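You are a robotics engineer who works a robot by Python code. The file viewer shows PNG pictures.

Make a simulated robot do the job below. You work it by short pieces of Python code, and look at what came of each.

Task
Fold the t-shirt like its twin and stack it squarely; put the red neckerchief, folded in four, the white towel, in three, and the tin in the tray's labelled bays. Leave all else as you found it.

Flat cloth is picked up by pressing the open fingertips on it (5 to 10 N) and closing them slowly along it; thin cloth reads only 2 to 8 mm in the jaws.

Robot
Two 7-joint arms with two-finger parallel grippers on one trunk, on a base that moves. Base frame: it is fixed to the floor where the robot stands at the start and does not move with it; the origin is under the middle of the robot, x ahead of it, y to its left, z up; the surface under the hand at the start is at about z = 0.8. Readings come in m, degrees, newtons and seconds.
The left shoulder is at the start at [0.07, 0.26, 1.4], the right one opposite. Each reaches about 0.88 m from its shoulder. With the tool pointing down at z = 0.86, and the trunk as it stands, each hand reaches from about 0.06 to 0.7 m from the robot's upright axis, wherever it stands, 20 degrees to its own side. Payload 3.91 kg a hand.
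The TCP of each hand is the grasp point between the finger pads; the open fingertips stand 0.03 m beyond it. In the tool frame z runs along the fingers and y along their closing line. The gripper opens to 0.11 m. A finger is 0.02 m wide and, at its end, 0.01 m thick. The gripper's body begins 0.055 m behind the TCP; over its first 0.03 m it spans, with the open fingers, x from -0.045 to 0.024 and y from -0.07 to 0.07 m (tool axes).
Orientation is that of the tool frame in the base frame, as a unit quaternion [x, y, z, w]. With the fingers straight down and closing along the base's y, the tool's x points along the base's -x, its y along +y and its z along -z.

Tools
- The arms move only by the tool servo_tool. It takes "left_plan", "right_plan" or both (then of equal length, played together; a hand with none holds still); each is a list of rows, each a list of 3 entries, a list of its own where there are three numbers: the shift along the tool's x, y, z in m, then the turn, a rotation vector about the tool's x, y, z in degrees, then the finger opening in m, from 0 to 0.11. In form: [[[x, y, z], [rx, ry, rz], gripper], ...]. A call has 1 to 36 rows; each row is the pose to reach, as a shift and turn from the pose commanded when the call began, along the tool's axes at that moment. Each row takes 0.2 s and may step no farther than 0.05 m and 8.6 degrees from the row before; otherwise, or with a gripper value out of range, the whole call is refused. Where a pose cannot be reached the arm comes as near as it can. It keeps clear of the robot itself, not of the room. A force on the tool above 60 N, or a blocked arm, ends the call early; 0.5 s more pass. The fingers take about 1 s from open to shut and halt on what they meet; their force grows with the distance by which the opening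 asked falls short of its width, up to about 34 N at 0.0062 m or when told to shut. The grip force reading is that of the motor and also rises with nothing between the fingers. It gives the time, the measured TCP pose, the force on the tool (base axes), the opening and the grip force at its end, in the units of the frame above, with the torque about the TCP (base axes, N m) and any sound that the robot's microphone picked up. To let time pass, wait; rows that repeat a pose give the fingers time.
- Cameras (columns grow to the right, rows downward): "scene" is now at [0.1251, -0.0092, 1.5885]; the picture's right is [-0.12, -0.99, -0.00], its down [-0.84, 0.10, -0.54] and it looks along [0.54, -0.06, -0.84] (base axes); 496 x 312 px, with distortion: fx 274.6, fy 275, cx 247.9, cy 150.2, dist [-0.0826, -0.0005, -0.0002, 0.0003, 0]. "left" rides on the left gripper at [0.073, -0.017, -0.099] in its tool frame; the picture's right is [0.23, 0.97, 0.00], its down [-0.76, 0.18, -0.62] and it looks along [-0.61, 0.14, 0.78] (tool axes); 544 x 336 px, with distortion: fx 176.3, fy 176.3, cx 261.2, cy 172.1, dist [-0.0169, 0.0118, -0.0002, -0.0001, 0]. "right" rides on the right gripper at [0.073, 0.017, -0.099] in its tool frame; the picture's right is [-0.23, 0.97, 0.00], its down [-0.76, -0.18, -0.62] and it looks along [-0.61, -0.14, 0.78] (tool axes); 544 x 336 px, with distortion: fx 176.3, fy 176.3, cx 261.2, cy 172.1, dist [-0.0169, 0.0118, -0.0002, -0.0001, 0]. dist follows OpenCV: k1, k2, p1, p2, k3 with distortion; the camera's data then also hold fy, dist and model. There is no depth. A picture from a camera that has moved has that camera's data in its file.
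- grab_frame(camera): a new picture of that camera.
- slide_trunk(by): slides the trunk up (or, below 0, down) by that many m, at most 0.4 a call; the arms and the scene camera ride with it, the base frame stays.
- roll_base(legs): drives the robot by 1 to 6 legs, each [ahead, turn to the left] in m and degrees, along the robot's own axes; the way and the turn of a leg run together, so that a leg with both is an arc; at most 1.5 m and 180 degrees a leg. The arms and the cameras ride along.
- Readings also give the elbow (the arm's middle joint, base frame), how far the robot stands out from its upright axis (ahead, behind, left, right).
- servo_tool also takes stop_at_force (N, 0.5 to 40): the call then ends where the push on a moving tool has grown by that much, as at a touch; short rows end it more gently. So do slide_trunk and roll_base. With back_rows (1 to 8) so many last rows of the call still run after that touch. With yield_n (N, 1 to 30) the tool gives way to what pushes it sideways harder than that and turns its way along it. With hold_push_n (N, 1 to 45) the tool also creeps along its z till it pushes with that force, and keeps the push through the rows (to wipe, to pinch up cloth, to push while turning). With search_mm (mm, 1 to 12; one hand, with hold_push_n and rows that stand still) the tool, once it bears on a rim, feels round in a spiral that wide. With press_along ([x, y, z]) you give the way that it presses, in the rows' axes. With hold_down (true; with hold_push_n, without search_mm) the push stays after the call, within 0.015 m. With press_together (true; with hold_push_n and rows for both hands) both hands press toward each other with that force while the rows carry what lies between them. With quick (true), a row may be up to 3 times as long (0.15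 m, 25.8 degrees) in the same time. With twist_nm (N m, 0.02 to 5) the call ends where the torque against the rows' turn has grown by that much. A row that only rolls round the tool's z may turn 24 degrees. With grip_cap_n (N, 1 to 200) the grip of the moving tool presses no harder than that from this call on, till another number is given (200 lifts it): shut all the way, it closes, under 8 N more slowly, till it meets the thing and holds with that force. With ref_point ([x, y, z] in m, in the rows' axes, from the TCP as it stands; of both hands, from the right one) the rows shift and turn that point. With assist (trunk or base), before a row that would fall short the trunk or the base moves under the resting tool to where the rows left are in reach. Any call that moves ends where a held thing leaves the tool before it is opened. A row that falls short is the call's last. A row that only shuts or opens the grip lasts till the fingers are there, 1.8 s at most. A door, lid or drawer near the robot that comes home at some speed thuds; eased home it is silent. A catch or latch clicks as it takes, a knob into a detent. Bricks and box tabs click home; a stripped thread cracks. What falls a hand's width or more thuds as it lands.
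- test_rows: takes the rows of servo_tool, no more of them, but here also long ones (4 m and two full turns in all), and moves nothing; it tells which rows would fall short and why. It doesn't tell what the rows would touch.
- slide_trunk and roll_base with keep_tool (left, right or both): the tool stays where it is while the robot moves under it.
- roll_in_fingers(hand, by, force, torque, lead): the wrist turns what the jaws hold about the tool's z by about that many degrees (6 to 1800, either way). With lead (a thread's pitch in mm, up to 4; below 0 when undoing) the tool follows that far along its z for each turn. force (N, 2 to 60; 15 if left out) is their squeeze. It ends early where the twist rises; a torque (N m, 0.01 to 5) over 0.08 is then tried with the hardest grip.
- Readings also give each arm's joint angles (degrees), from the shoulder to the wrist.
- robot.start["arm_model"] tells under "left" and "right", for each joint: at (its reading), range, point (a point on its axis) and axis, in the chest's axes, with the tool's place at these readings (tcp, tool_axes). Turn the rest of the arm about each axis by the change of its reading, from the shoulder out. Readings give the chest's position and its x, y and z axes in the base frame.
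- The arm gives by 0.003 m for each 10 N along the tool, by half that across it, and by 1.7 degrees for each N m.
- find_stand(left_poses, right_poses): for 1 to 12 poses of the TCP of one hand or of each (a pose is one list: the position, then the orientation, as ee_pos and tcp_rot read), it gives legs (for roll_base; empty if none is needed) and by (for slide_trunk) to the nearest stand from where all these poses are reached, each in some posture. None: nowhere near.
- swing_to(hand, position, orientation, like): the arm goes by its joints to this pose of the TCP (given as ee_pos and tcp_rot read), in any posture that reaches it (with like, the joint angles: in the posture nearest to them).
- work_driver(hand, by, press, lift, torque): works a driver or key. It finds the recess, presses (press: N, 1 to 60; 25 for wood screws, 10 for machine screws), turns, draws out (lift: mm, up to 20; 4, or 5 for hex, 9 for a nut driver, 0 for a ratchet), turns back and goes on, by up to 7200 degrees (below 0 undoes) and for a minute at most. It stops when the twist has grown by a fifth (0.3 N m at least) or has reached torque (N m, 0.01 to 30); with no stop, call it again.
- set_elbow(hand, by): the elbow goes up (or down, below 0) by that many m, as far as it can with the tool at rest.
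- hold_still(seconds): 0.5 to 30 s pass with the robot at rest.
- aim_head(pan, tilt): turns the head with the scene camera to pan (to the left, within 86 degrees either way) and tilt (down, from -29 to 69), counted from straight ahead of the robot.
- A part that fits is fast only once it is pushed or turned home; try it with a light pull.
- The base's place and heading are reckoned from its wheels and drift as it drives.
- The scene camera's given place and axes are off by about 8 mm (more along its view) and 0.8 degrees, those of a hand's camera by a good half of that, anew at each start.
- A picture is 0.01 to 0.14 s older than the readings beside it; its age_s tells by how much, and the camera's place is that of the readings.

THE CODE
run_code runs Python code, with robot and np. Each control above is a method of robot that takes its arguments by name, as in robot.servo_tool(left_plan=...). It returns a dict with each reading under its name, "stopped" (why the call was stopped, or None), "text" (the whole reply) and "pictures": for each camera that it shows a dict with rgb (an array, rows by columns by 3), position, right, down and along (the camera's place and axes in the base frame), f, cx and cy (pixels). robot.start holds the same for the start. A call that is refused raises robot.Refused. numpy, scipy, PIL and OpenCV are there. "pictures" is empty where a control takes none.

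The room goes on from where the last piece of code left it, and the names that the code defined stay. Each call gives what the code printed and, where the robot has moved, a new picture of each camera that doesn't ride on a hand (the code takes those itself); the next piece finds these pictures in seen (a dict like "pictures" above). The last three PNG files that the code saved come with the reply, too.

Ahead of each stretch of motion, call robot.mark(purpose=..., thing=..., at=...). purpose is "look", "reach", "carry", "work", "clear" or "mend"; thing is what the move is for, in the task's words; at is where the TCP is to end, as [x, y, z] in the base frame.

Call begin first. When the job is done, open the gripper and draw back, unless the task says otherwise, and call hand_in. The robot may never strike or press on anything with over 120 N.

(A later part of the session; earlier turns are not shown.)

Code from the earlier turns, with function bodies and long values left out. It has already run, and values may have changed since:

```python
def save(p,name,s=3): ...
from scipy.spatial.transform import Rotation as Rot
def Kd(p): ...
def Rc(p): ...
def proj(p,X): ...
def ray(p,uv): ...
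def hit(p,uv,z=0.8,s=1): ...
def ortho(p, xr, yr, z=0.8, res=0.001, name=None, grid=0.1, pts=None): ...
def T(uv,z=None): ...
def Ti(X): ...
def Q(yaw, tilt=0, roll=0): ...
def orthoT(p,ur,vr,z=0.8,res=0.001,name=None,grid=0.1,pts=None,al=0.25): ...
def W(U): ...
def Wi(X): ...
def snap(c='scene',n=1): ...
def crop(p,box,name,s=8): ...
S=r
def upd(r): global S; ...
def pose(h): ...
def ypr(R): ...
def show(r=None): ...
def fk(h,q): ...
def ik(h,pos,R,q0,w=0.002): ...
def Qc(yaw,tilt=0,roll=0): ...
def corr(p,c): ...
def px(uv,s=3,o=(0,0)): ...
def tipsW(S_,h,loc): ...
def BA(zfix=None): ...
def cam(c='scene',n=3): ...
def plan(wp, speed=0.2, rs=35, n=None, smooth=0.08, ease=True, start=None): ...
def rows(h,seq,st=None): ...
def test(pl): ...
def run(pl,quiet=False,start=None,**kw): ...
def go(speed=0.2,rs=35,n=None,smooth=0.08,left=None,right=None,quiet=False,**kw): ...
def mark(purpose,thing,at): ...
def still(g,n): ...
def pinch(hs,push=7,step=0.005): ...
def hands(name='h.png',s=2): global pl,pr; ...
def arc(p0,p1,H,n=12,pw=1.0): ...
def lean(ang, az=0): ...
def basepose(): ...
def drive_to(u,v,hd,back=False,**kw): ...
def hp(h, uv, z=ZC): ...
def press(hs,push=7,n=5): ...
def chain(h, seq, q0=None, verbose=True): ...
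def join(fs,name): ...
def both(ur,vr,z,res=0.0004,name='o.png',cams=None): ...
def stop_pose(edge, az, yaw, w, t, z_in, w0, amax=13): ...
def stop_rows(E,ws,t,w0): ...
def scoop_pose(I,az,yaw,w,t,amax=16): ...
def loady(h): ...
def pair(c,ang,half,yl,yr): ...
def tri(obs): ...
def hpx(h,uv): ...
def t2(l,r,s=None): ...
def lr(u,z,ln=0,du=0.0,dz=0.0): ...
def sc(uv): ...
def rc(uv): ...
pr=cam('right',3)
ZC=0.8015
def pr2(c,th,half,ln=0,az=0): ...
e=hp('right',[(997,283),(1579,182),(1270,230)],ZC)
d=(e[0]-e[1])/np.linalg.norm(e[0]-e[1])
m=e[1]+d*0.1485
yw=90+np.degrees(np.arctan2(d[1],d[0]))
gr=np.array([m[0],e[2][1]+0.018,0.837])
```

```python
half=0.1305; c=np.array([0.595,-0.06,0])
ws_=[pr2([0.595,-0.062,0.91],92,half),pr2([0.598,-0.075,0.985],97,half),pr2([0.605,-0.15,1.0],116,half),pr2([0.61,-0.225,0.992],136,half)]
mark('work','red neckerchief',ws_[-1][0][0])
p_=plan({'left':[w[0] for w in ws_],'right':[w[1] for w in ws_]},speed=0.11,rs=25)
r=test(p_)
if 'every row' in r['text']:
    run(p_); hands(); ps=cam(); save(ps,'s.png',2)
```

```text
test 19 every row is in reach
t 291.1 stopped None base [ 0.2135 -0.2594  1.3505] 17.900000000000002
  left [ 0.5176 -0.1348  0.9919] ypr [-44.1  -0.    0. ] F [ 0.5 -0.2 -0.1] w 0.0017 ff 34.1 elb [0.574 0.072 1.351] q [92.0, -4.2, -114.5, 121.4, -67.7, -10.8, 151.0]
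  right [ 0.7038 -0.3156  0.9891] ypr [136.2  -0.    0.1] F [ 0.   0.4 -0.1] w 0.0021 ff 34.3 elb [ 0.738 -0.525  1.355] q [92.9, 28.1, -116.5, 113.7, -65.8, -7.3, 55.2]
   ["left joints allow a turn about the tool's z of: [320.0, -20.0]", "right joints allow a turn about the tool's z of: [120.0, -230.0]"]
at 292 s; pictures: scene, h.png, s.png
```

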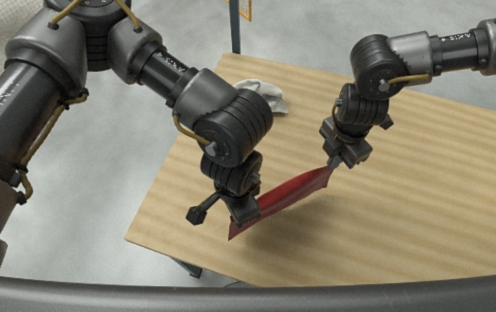

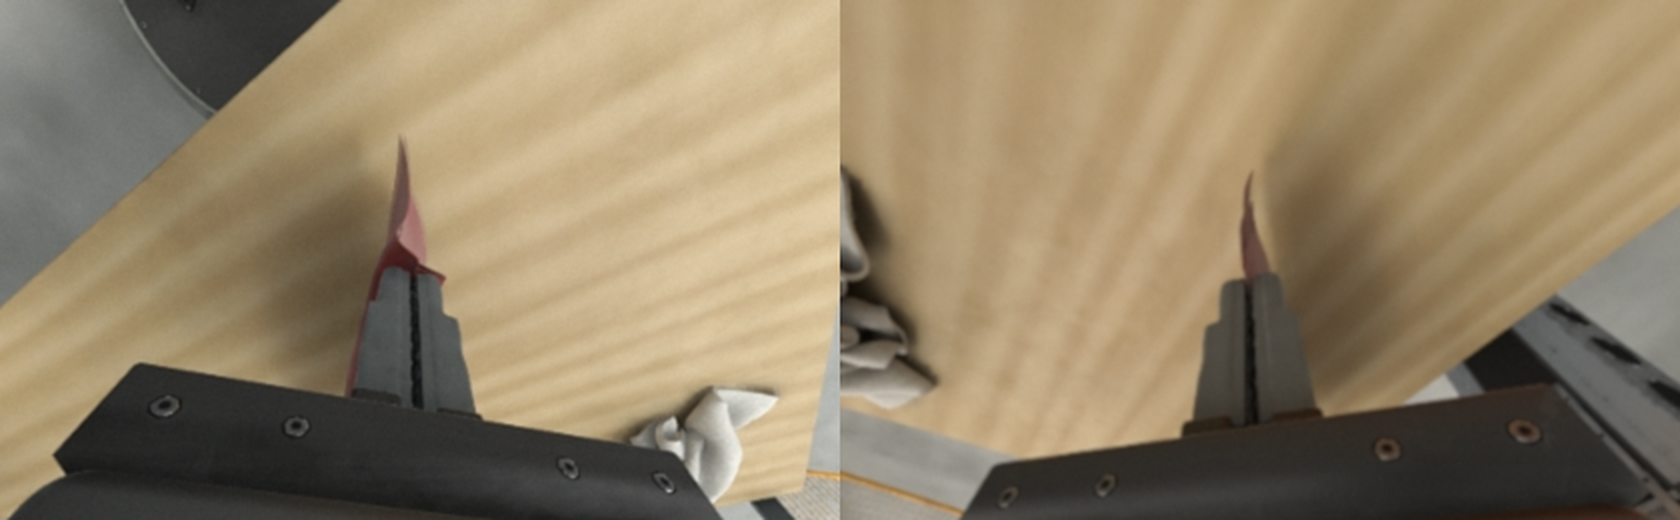

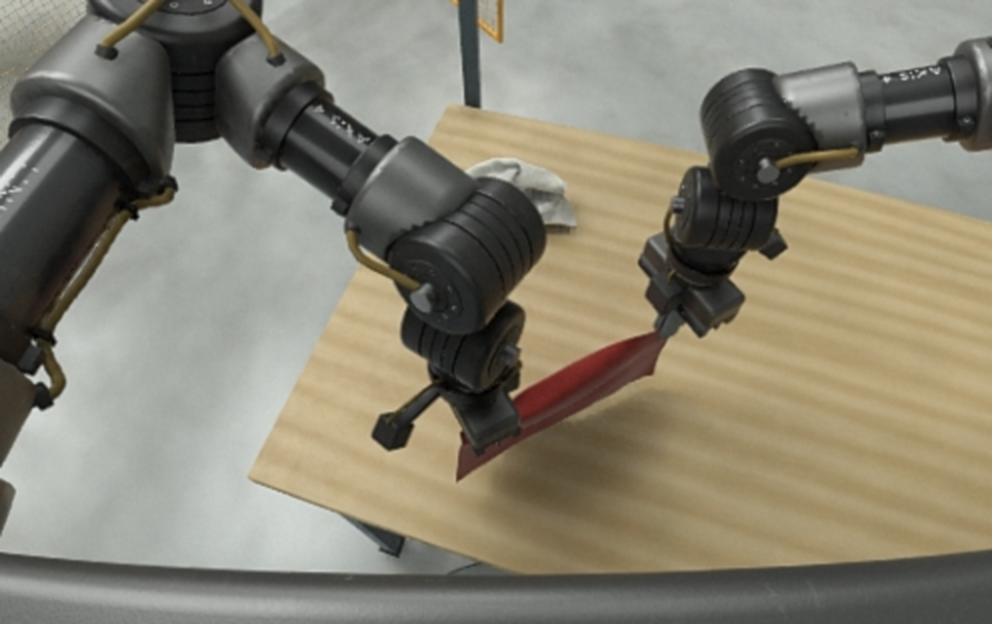

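```python
def lay_path(c0,az,prof,th,half):
    d=np.array([np.cos(np.radians(az)),np.sin(np.radians(az)),0])
    return [pr2(np.array([c0[0],c0[1],0])+d*s+[0,0,z],th,half) for s,z in prof]
c0=[0.61,-0.225]
ws_=lay_path(c0,46,[(0.02,0.968),(0.05,0.948),(0.10,0.905),(0.145,0.862),(0.168,0.843),(0.178,0.840)],136,half)
p_=plan({'left':[w[0] for w in ws_],'right':[w[1] for w in ws_]},speed=0.1)
r=test(p_)
if 'every row' in r['text']:
    run(p_); hands('h0.png')
    mark('clear','red neckerchief',ws_[-1][0][0]+[0.03,0.03,0.04])
    go(left=[ws_[-1][0]+(0.013,)],right=[ws_[-1][1]+(0.013,)],n=2,quiet=True)
    w2=lay_path(c0,46,[(0.222,0.840),(0.228,0.89)],136,half)
    go(left=[w[0] for w in w2],right=[w[1] for w in w2],speed=0.07,smooth=0.05)
    hands(); ps=cam(); orthoT(ps,(0.45,0.95),(-0.42,0.12),z=0.803,res=0.0006,name='o.png',grid=0.05)
```

```text
test 14 every row is in reach
t 294.9 stopped None base [ 0.2134 -0.2593  1.35  ] 17.900000000000002
  left [ 0.639  -0.0057  0.8396] ypr [-44.1  -0.    0. ] F [ 1.2 -1.2  0.2] w 0.0017 ff 34.2 elb [0.537 0.151 1.248] q [76.9, 8.5, -123.4, 82.0, -53.4, -8.3, 102.7]
  right [ 0.828  -0.1875  0.8395] ypr [136.    0.   -0.1] F [-1.3  1.3  0.4] w 0.0021 ff 33.3 elb [ 0.689 -0.339  1.228] q [73.8, -1.9, -124.3, 40.5, -54.9, 12.9, 23.4]
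   ["left joints allow a turn about the tool's z of: [280.0, -80.0]", "right joints allow a turn about the tool's z of: [320.0, -210.0]"]
t 300.1 stopped None base [ 0.2135 -0.2595  1.3497] 17.900000000000002
  left [0.6752 0.0293 0.8902] ypr [-44.1  -0.    0. ] F [-0.1 -0.1  0. ] w 0.0126 ff 0.0 elb [0.539 0.169 1.288] q [83.0, 11.0, -121.9, 80.6, -56.1, -1.6, 98.9]
  right [ 0.8619 -0.1511  0.8898] ypr [136.2  -0.3   0.2] F [-0.   0.3 -0.3] w 0.013 ff 0.1 elb [ 0.661 -0.333  1.176] q [58.1, -6.3, -20.5, 21.7, -52.2, -72.5, -51.1]
   ["left joints allow a turn about the tool's z of: [280.0, -80.0]", "right joints allow a turn about the tool's z of: [270.0, -120.0]"]
at 300 s; pictures: scene, h0.png, h.png, o.png
```

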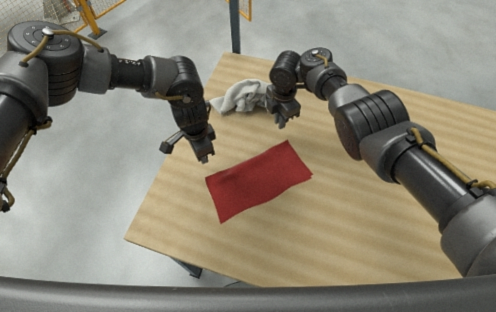

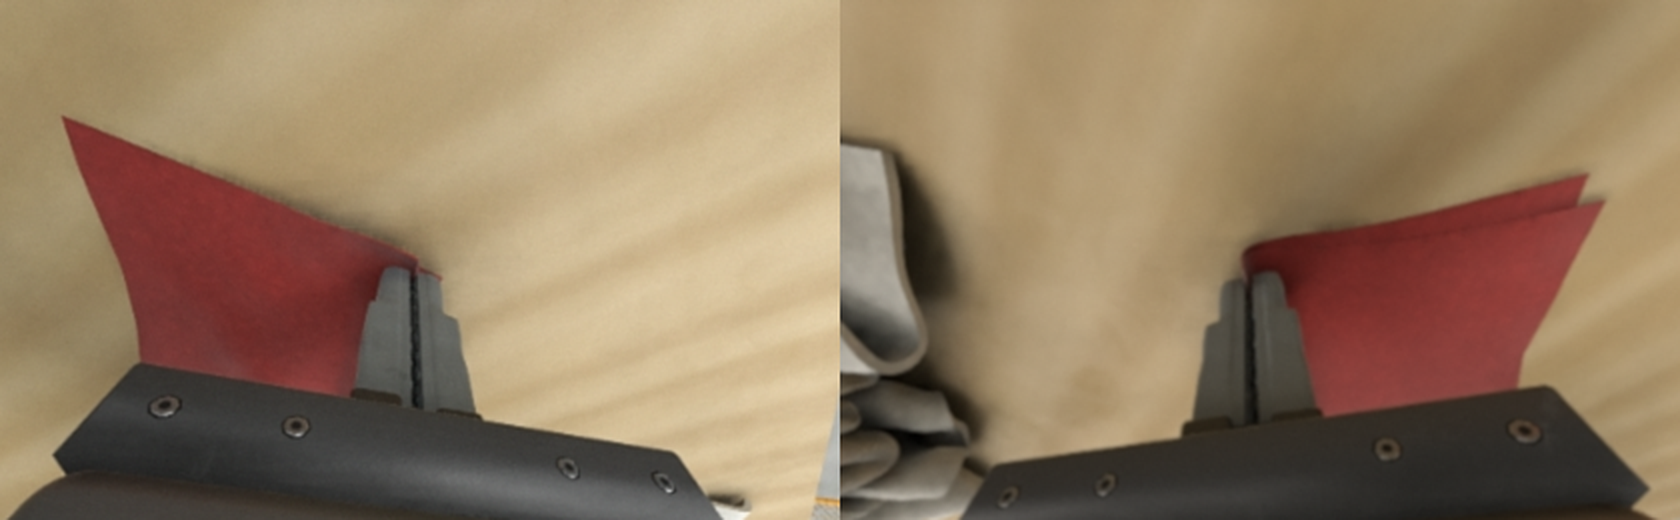

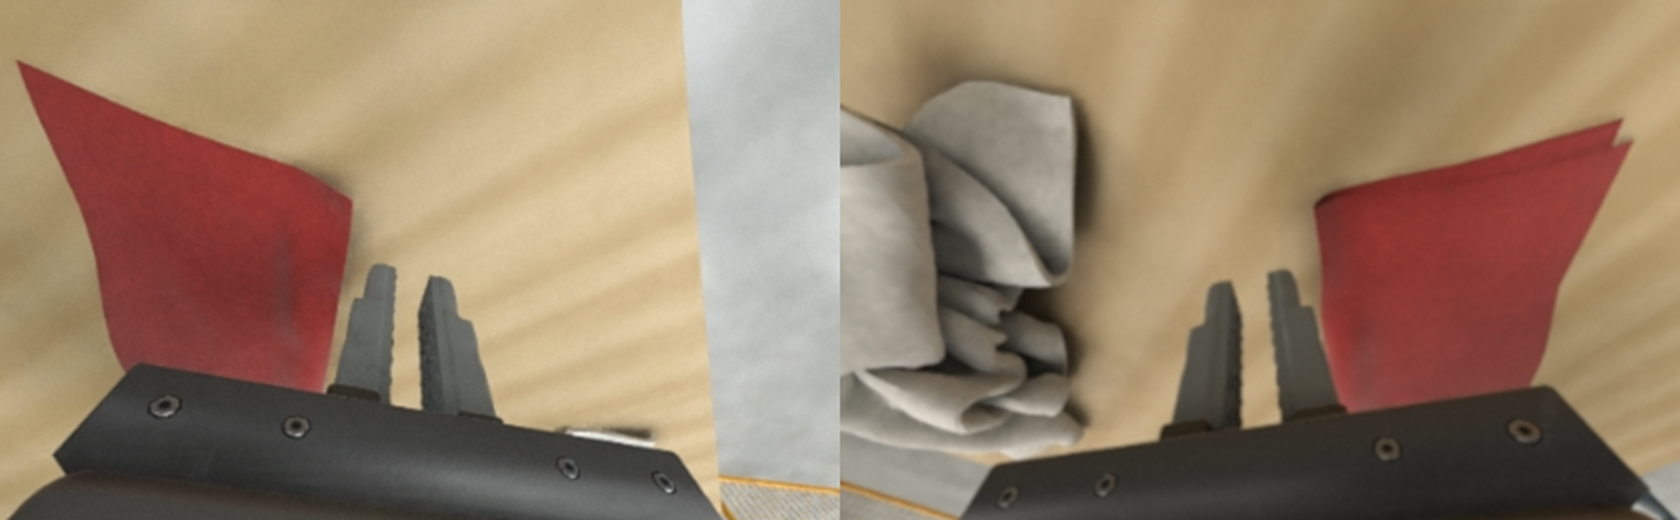

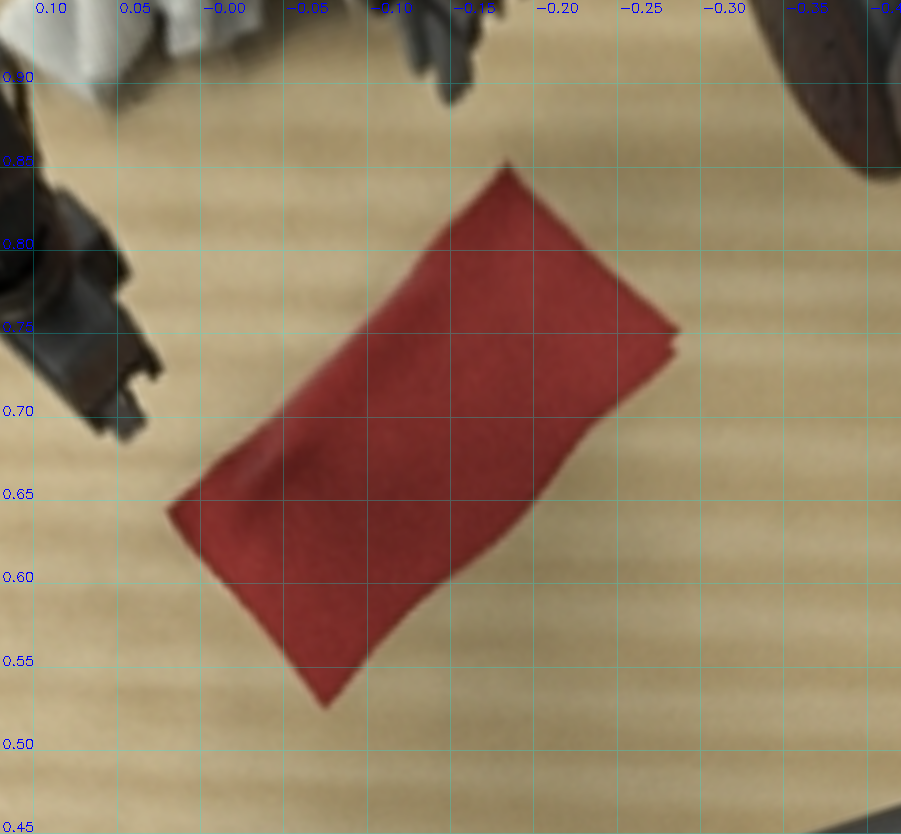

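```python
ZS=0.803
A=hp('left',[(353,201)],0.805)[0]; D=hp('left',[(17,60)],ZS)[0]; B=hp('right',[(1316,207)],0.805)[0]; C=hp('right',[(1622,119),(1633,141)],ZS); print(A,B,C,D)
mark('reach','red neckerchief',[0.645,-0.171,0.88])
upd(robot.set_elbow(hand='right',by=0.1)); show()
```

```text
[0.6433 0.0164 0.805 ] [ 0.8486 -0.1866  0.805 ] [[ 0.76   -0.288   0.803 ]
 [ 0.7465 -0.2867  0.803 ]] [ 0.5287 -0.0701  0.803 ]
t 301.3 stopped None base [ 0.2136 -0.2594  1.3492] 17.900000000000002
  left [0.675  0.0295 0.8902] ypr [-44.1  -0.    0. ] F [0.  0.  0.1] w 0.0126 ff 0.1 elb [0.539 0.169 1.288] q [83.1, 11.1, -121.8, 80.7, -56.2, -1.6, 98.9]
  right [ 0.8621 -0.1511  0.8897] ypr [136.   -0.3   0.2] F [0.3 0.2 0. ] w 0.013 ff 0.2 elb [ 0.671 -0.304  1.228] q [67.0, -9.1, -33.9, 3.5, -53.8, -55.6, -47.4]
   ['right hand out of reach, approached as far as the arm can: row 1']
at 301 s; pictures: scene
```

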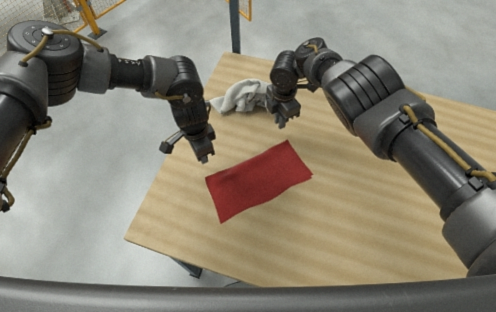

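```python
Cm=C.mean(0); mF=(A+B)/2; mO=(Cm+D)/2
ax=(A-B+D-Cm); ax[2]=0; ax/=np.linalg.norm(ax); th2=np.degrees(np.arctan2(ax[1],ax[0]))-90; n2=np.array([np.cos(np.radians(th2)),np.sin(np.radians(th2)),0])
gl=mF-n2*0.019; gr=mO+n2*0.012; gl[2]=gr[2]=0.839; print(th2,gl,gr,np.linalg.norm(gl-gr))
u0,v0,h0=basepose(); Bc=(u0,v0,h0,S['chest position'][2])
tgt=gr+[0.02,-0.03,0.10]
q1=chain('right',[(tgt,Q(th2+10),Bc)],q0=[80,10,-115,100,-62,-15,130])[0][0]
q0=np.array(S['right_joint angles'])
for s in np.linspace(0,1,9):
    p_,M,pts=fk('right',q0+(q1-q0)*s); Rb=Rot.from_euler('z',h0,degrees=True)
    print(round(s,2),(Rb.apply(p_+M[:,2]*0.03)+[u0,v0,Bc[3]]).round(3),M[:,2].round(2))
```

```text
45.63944379860743 [ 0.7327 -0.0987  0.839 ] [ 0.6494 -0.1701  0.839 ] 0.10973957962161542
r [ 0.669 -0.2    0.939] 17.900000000000002 [  84.   10. -112.   99.  -68.  -10.  141.] err 0.000 0.0 elb [ 0.73 -0.41  1.3 ]
0.0 [ 0.862 -0.152  0.86 ] [-0.   -0.01 -1.  ]
0.12 [ 0.923 -0.12   0.917] [ 0.23  0.01 -0.97]
0.25 [ 0.948 -0.082  0.97 ] [ 0.39  0.06 -0.92]
0.38 [ 0.94  -0.048  1.006] [ 0.47  0.13 -0.87]
0.5 [ 0.905 -0.025  1.017] [ 0.48  0.19 -0.86]
0.62 [ 0.853 -0.024  1.005] [ 0.42  0.23 -0.88]
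0.75 [ 0.792 -0.052  0.975] [ 0.31  0.22 -0.92]
0.88 [ 0.73  -0.111  0.938] [ 0.17  0.14 -0.98]
1.0 [ 0.669 -0.2    0.909] [ 0.  0. -1.]
at 301 s; pictures: none, as the robot has not moved
```

```python
upd(robot.swing_to(hand='right',position=[float(x) for x in W(tgt)],orientation=[float(x) for x in Q(th2+10).as_quat()],like=[float(x) for x in q1])); show()
gl=mF-n2*0.018; gr=mO+n2*0.009; gl[2]=gr[2]=0.839
QLn,QRn=Q(th2-180),Q(th2)
p_=plan({'left':[(gl+n2*0.03+[0,0,0.06],Q(th2-180+15),0.05),(gl+[0,0,0.03],QLn)],'right':[(gr-n2*0.02+[0,0,0.06],Q(th2+3),0.05),(gr+[0,0,0.03],QRn)]},speed=0.12,rs=40)
r=test(p_)
if 'every row' in r['text']:
    run(p_); hands()
    both((0.55,0.82),(-0.28,0.0),0.803)
```

```text
t 305.3 stopped None base [ 0.2134 -0.2593  1.3504] 17.900000000000002
  left [0.6747 0.0296 0.89  ] ypr [-44.2  -0.    0. ] F [0.  0.1 0.2] w 0.0126 ff 0.1 elb [0.538 0.168 1.288] q [82.9, 11.0, -121.9, 80.5, -56.1, -1.7, 98.8]
  right [ 0.6693 -0.2006  0.9382] ypr [55.4  0.  -0.2] F [0.3 0.1 0. ] w 0.013 ff 0.1 elb [ 0.727 -0.407  1.297] q [83.7, 10.2, -112.5, 99.4, -67.6, -10.0, 141.0]
test 14 every row is in reach
t 309.3 stopped None base [ 0.2136 -0.2598  1.3506] 17.900000000000002
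  left [ 0.7336 -0.0982  0.8691] ypr [-134.3    0.1   -0.2] F [0.1 0.1 0.2] w 0.0496 ff 0.1 elb [0.558 0.027 1.227] q [71.7, -9.9, -107.3, 46.7, -67.8, -3.8, -3.7]
  right [ 0.6477 -0.1717  0.87  ] ypr [45.8 -0.1  0.2] F [0.1 0.3 0.3] w 0.05 ff 0.0 elb [ 0.706 -0.372  1.243] q [75.4, 4.1, -114.8, 88.5, -63.7, -13.6, 146.5]
   ["left joints allow a turn about the tool's z of: [10.0, -240.0]", "right joints allow a turn about the tool's z of: [20.0, -330.0]"]
at 309 s; pictures: scene, h.png, o.png
```

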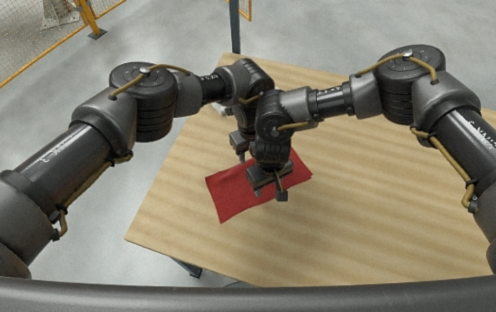

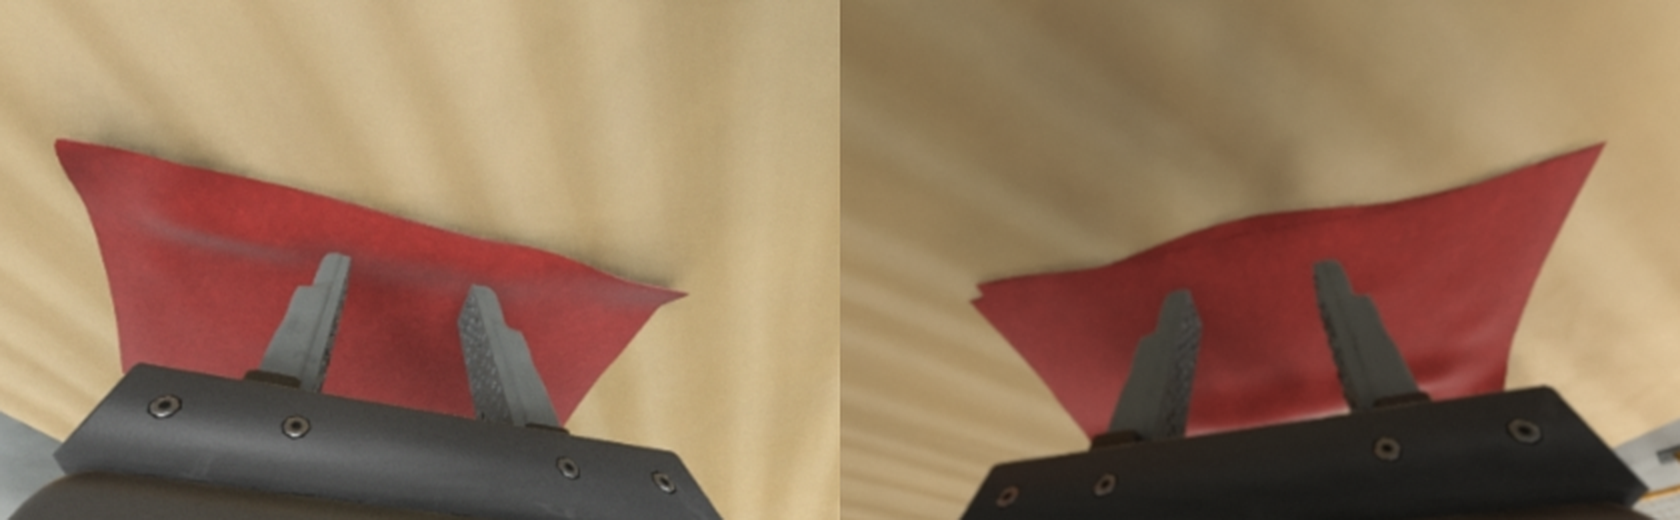

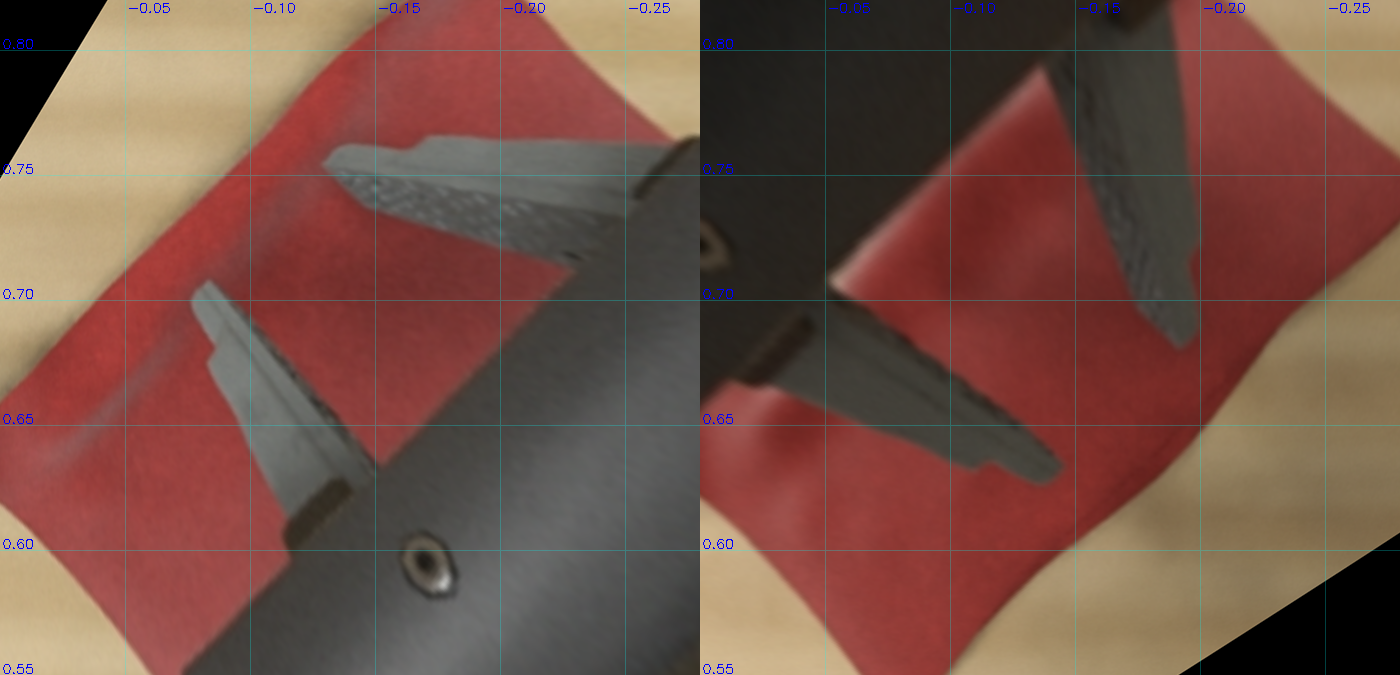

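```python
print(hp('left',[(58,141),(690,294)],0.806).mean(0),hp('right',[(975,295),(1607,141)],0.803).mean(0))
go(left=[(gl,QLn)],right=[(gr,QRn)],speed=0.08,quiet=True)
r=press(['left','right'],push=11,n=7); show(); loady('left'); loady('right'); hands('h0.png')
if 'out of reach' not in r['text']:
    pinch(['left','right'],push=11,step=0.006); hands()
```

```text
[ 0.7439 -0.086   0.806 ] [ 0.6364 -0.1827  0.803 ]
t 312.2 stopped None base [ 0.2115 -0.2601  1.3506] 17.900000000000002
  left [ 0.733  -0.0979  0.8315] ypr [-134.2   -0.4   -0. ] F [-0.9  1.4 10.4] w 0.0496 ff 0.1 elb [0.549 0.001 1.202] q [67.5, -13.4, -110.8, 36.5, -63.5, -1.6, -8.6]
  right [ 0.6469 -0.1724  0.8317] ypr [45.9  0.4 -0.1] F [ 1.5 -1.5 11. ] w 0.05 ff 0.1 elb [ 0.695 -0.369  1.215] q [71.1, 3.2, -116.5, 82.5, -60.3, -15.5, 141.8]
   ["left joints allow a turn about the tool's z of: [0.0, -260.0]", "right joints allow a turn about the tool's z of: [0.0, -330.0]"]
left F [  0.4069  -1.6083 -10.397 ] y of load -0.0014412379604727644
right F [  0.0046  -2.1623 -10.997 ] y of load 0.0063991726448704035
t 320.6 stopped None base [ 0.2109 -0.2601  1.3506] 17.900000000000002
  left [ 0.7329 -0.099   0.8316] ypr [-134.4   -0.4    0.4] F [-0.7 -0.2 11.2] w 0.0086 ff 30.7 elb [0.549 0.002 1.202] q [67.5, -13.1, -110.6, 37.0, -63.3, -2.0, -8.6]
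  right [ 0.6455 -0.1714  0.8317] ypr [45.9  0.3 -0.2] F [-0.7  0.  11.2] w 0.0021 ff 33.8 elb [ 0.695 -0.369  1.213] q [70.8, 3.0, -116.1, 82.3, -60.7, -15.8, 141.8]
   ["left joints allow a turn about the tool's z of: [0.0, -260.0]", "right joints allow a turn about the tool's z of: [0.0, -330.0]"]
at 321 s; pictures: scene, h0.png, h.png
```

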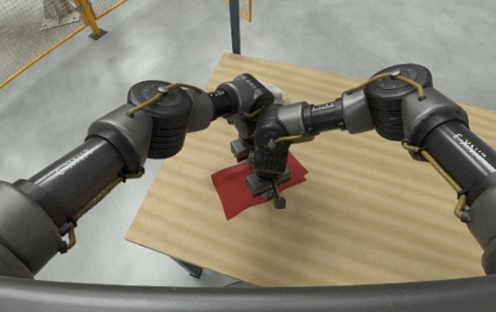

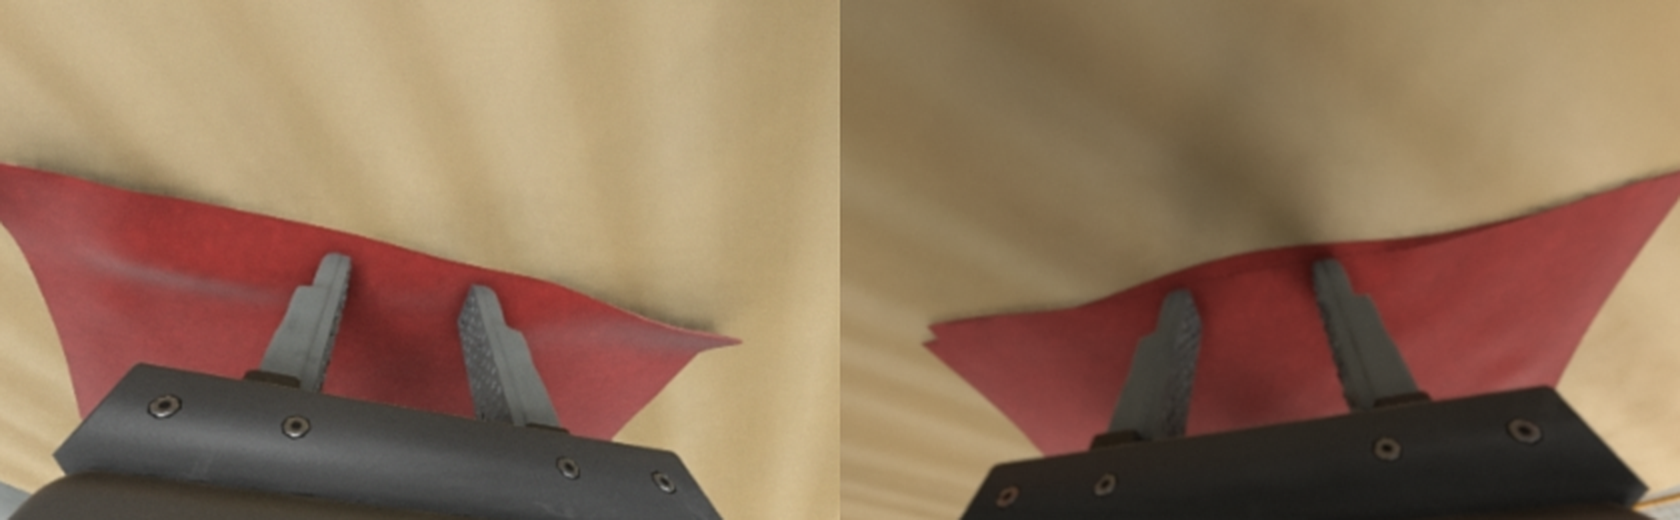

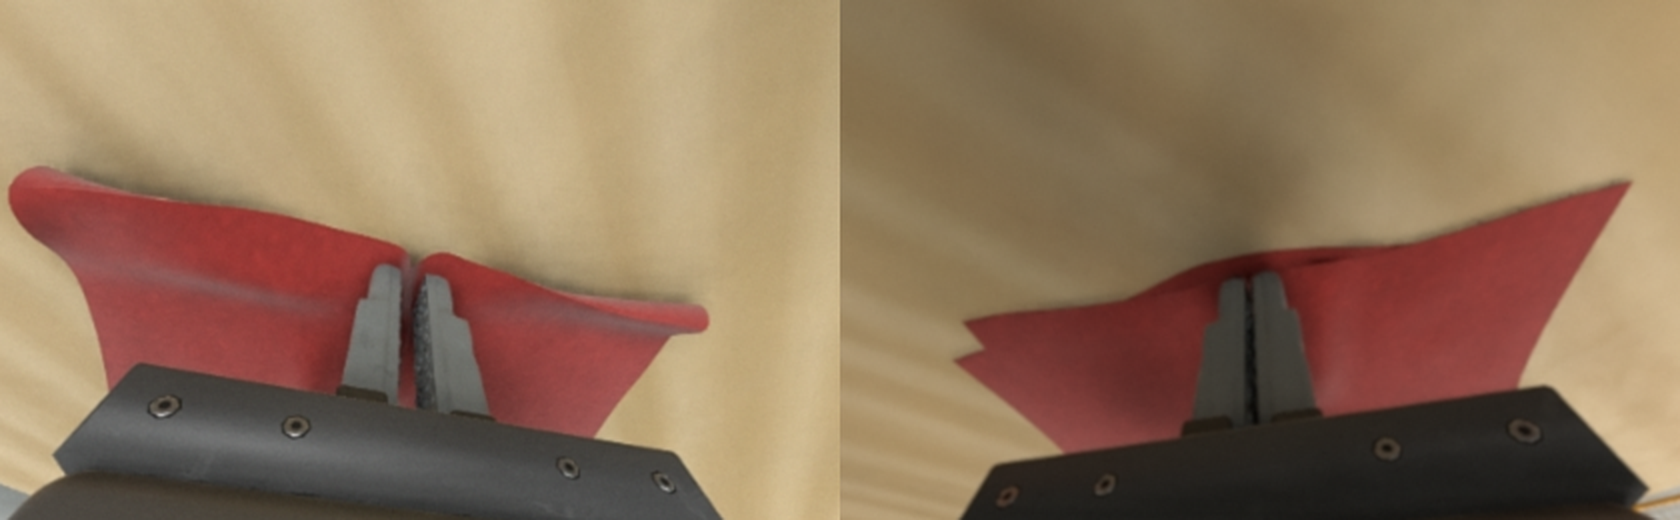

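```python
a,_=pose('left'); b,_=pose('right'); half2=np.linalg.norm((a-b)[:2])/2; c2=(a+b)/2; print(half2)
mark('work','red neckerchief',a+[0,0,0.17])
go(left=[(a+[0,0,0.042],QLn)],right=[(b+[0,0,0.042],QRn)],speed=0.07); hands()
```

```text
0.05674169542761301
t 322.2 stopped None base [ 0.2136 -0.2594  1.3506] 17.900000000000002
  left [ 0.733  -0.0978  0.8684] ypr [-134.4    0.2    0.1] F [-1.1 -0.9 -0.2] w 0.0034 ff 12.0 elb [0.558 0.029 1.225] q [71.4, -9.5, -106.5, 47.1, -67.9, -4.5, -4.0]
  right [ 0.647  -0.1721  0.8689] ypr [45.5 -0.1 -0.1] F [ 1.1  0.9 -0.5] w 0.0021 ff 34.2 elb [ 0.704 -0.374  1.236] q [74.2, 4.5, -113.1, 88.3, -65.4, -15.0, 146.4]
   ["left joints allow a turn about the tool's z of: [0.0, -240.0]", "right joints allow a turn about the tool's z of: [20.0, -330.0]"]
at 322 s; pictures: scene, h.png
```

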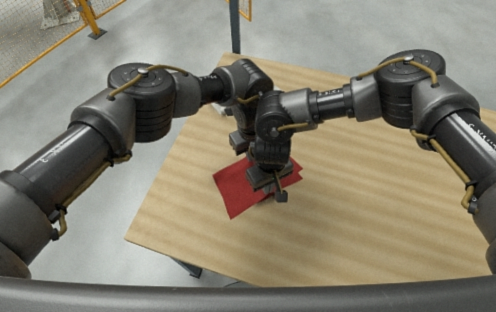

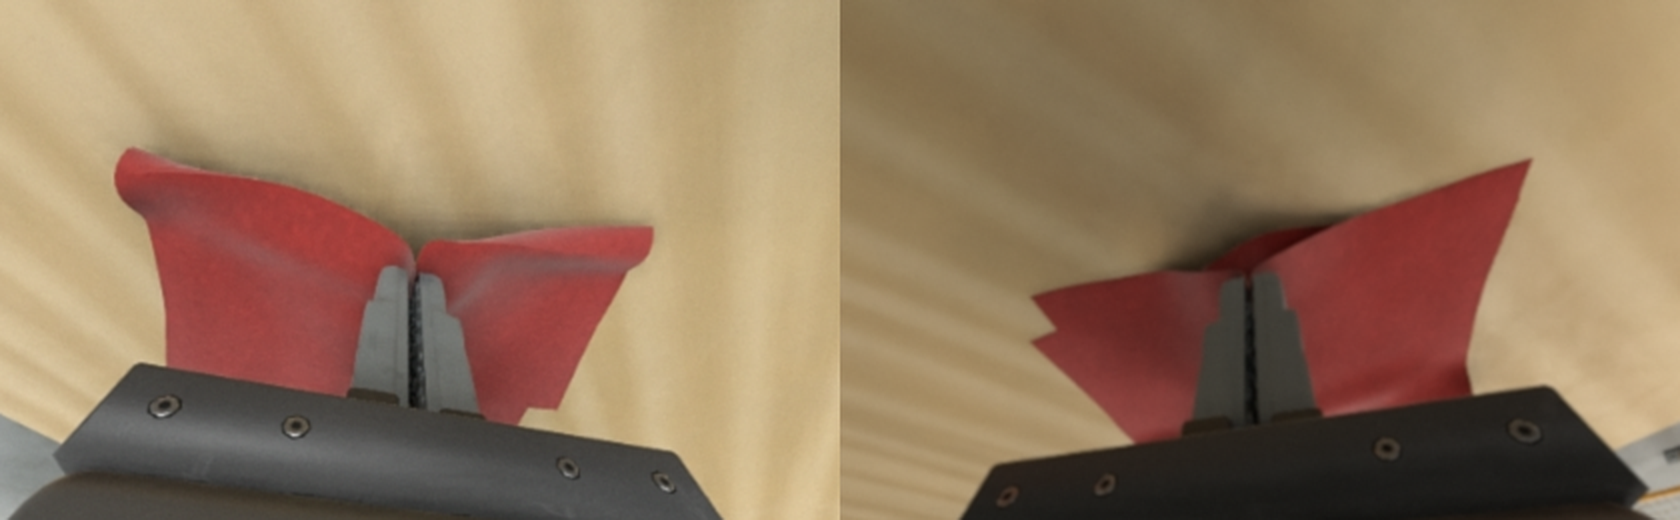

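```python
b,_=pose('right')
mark('mend','red neckerchief',b+[0,0,-0.025])
go(right=[(b+[0,0,-0.006],QRn,0.05)],n=3); hands(); ps=cam(n=5); crop(ps,(195,130,325,235),'c.png',9); crop(pr,(140,70,400,200),'c2.png',6)
```

```text
t 323.1 stopped None base [ 0.2135 -0.2596  1.3506] 17.900000000000002
  left [ 0.7335 -0.0975  0.8682] ypr [-134.3    0.5   -0. ] F [ 0.   0.  -0.1] w 0.0034 ff 11.7 elb [0.558 0.026 1.225] q [71.4, -9.9, -106.6, 45.9, -68.0, -3.7, -4.6]
  right [ 0.6465 -0.1723  0.8628] ypr [45.5 -0.2 -0.1] F [0.3 0.3 0. ] w 0.0502 ff 0.0 elb [ 0.703 -0.374  1.231] q [73.6, 4.3, -113.3, 87.4, -64.9, -15.2, 145.6]
   ["right joints allow a turn about the tool's z of: [20.0, -330.0]"]
at 323 s; pictures: scene, h.png, c.png, c2.png
```

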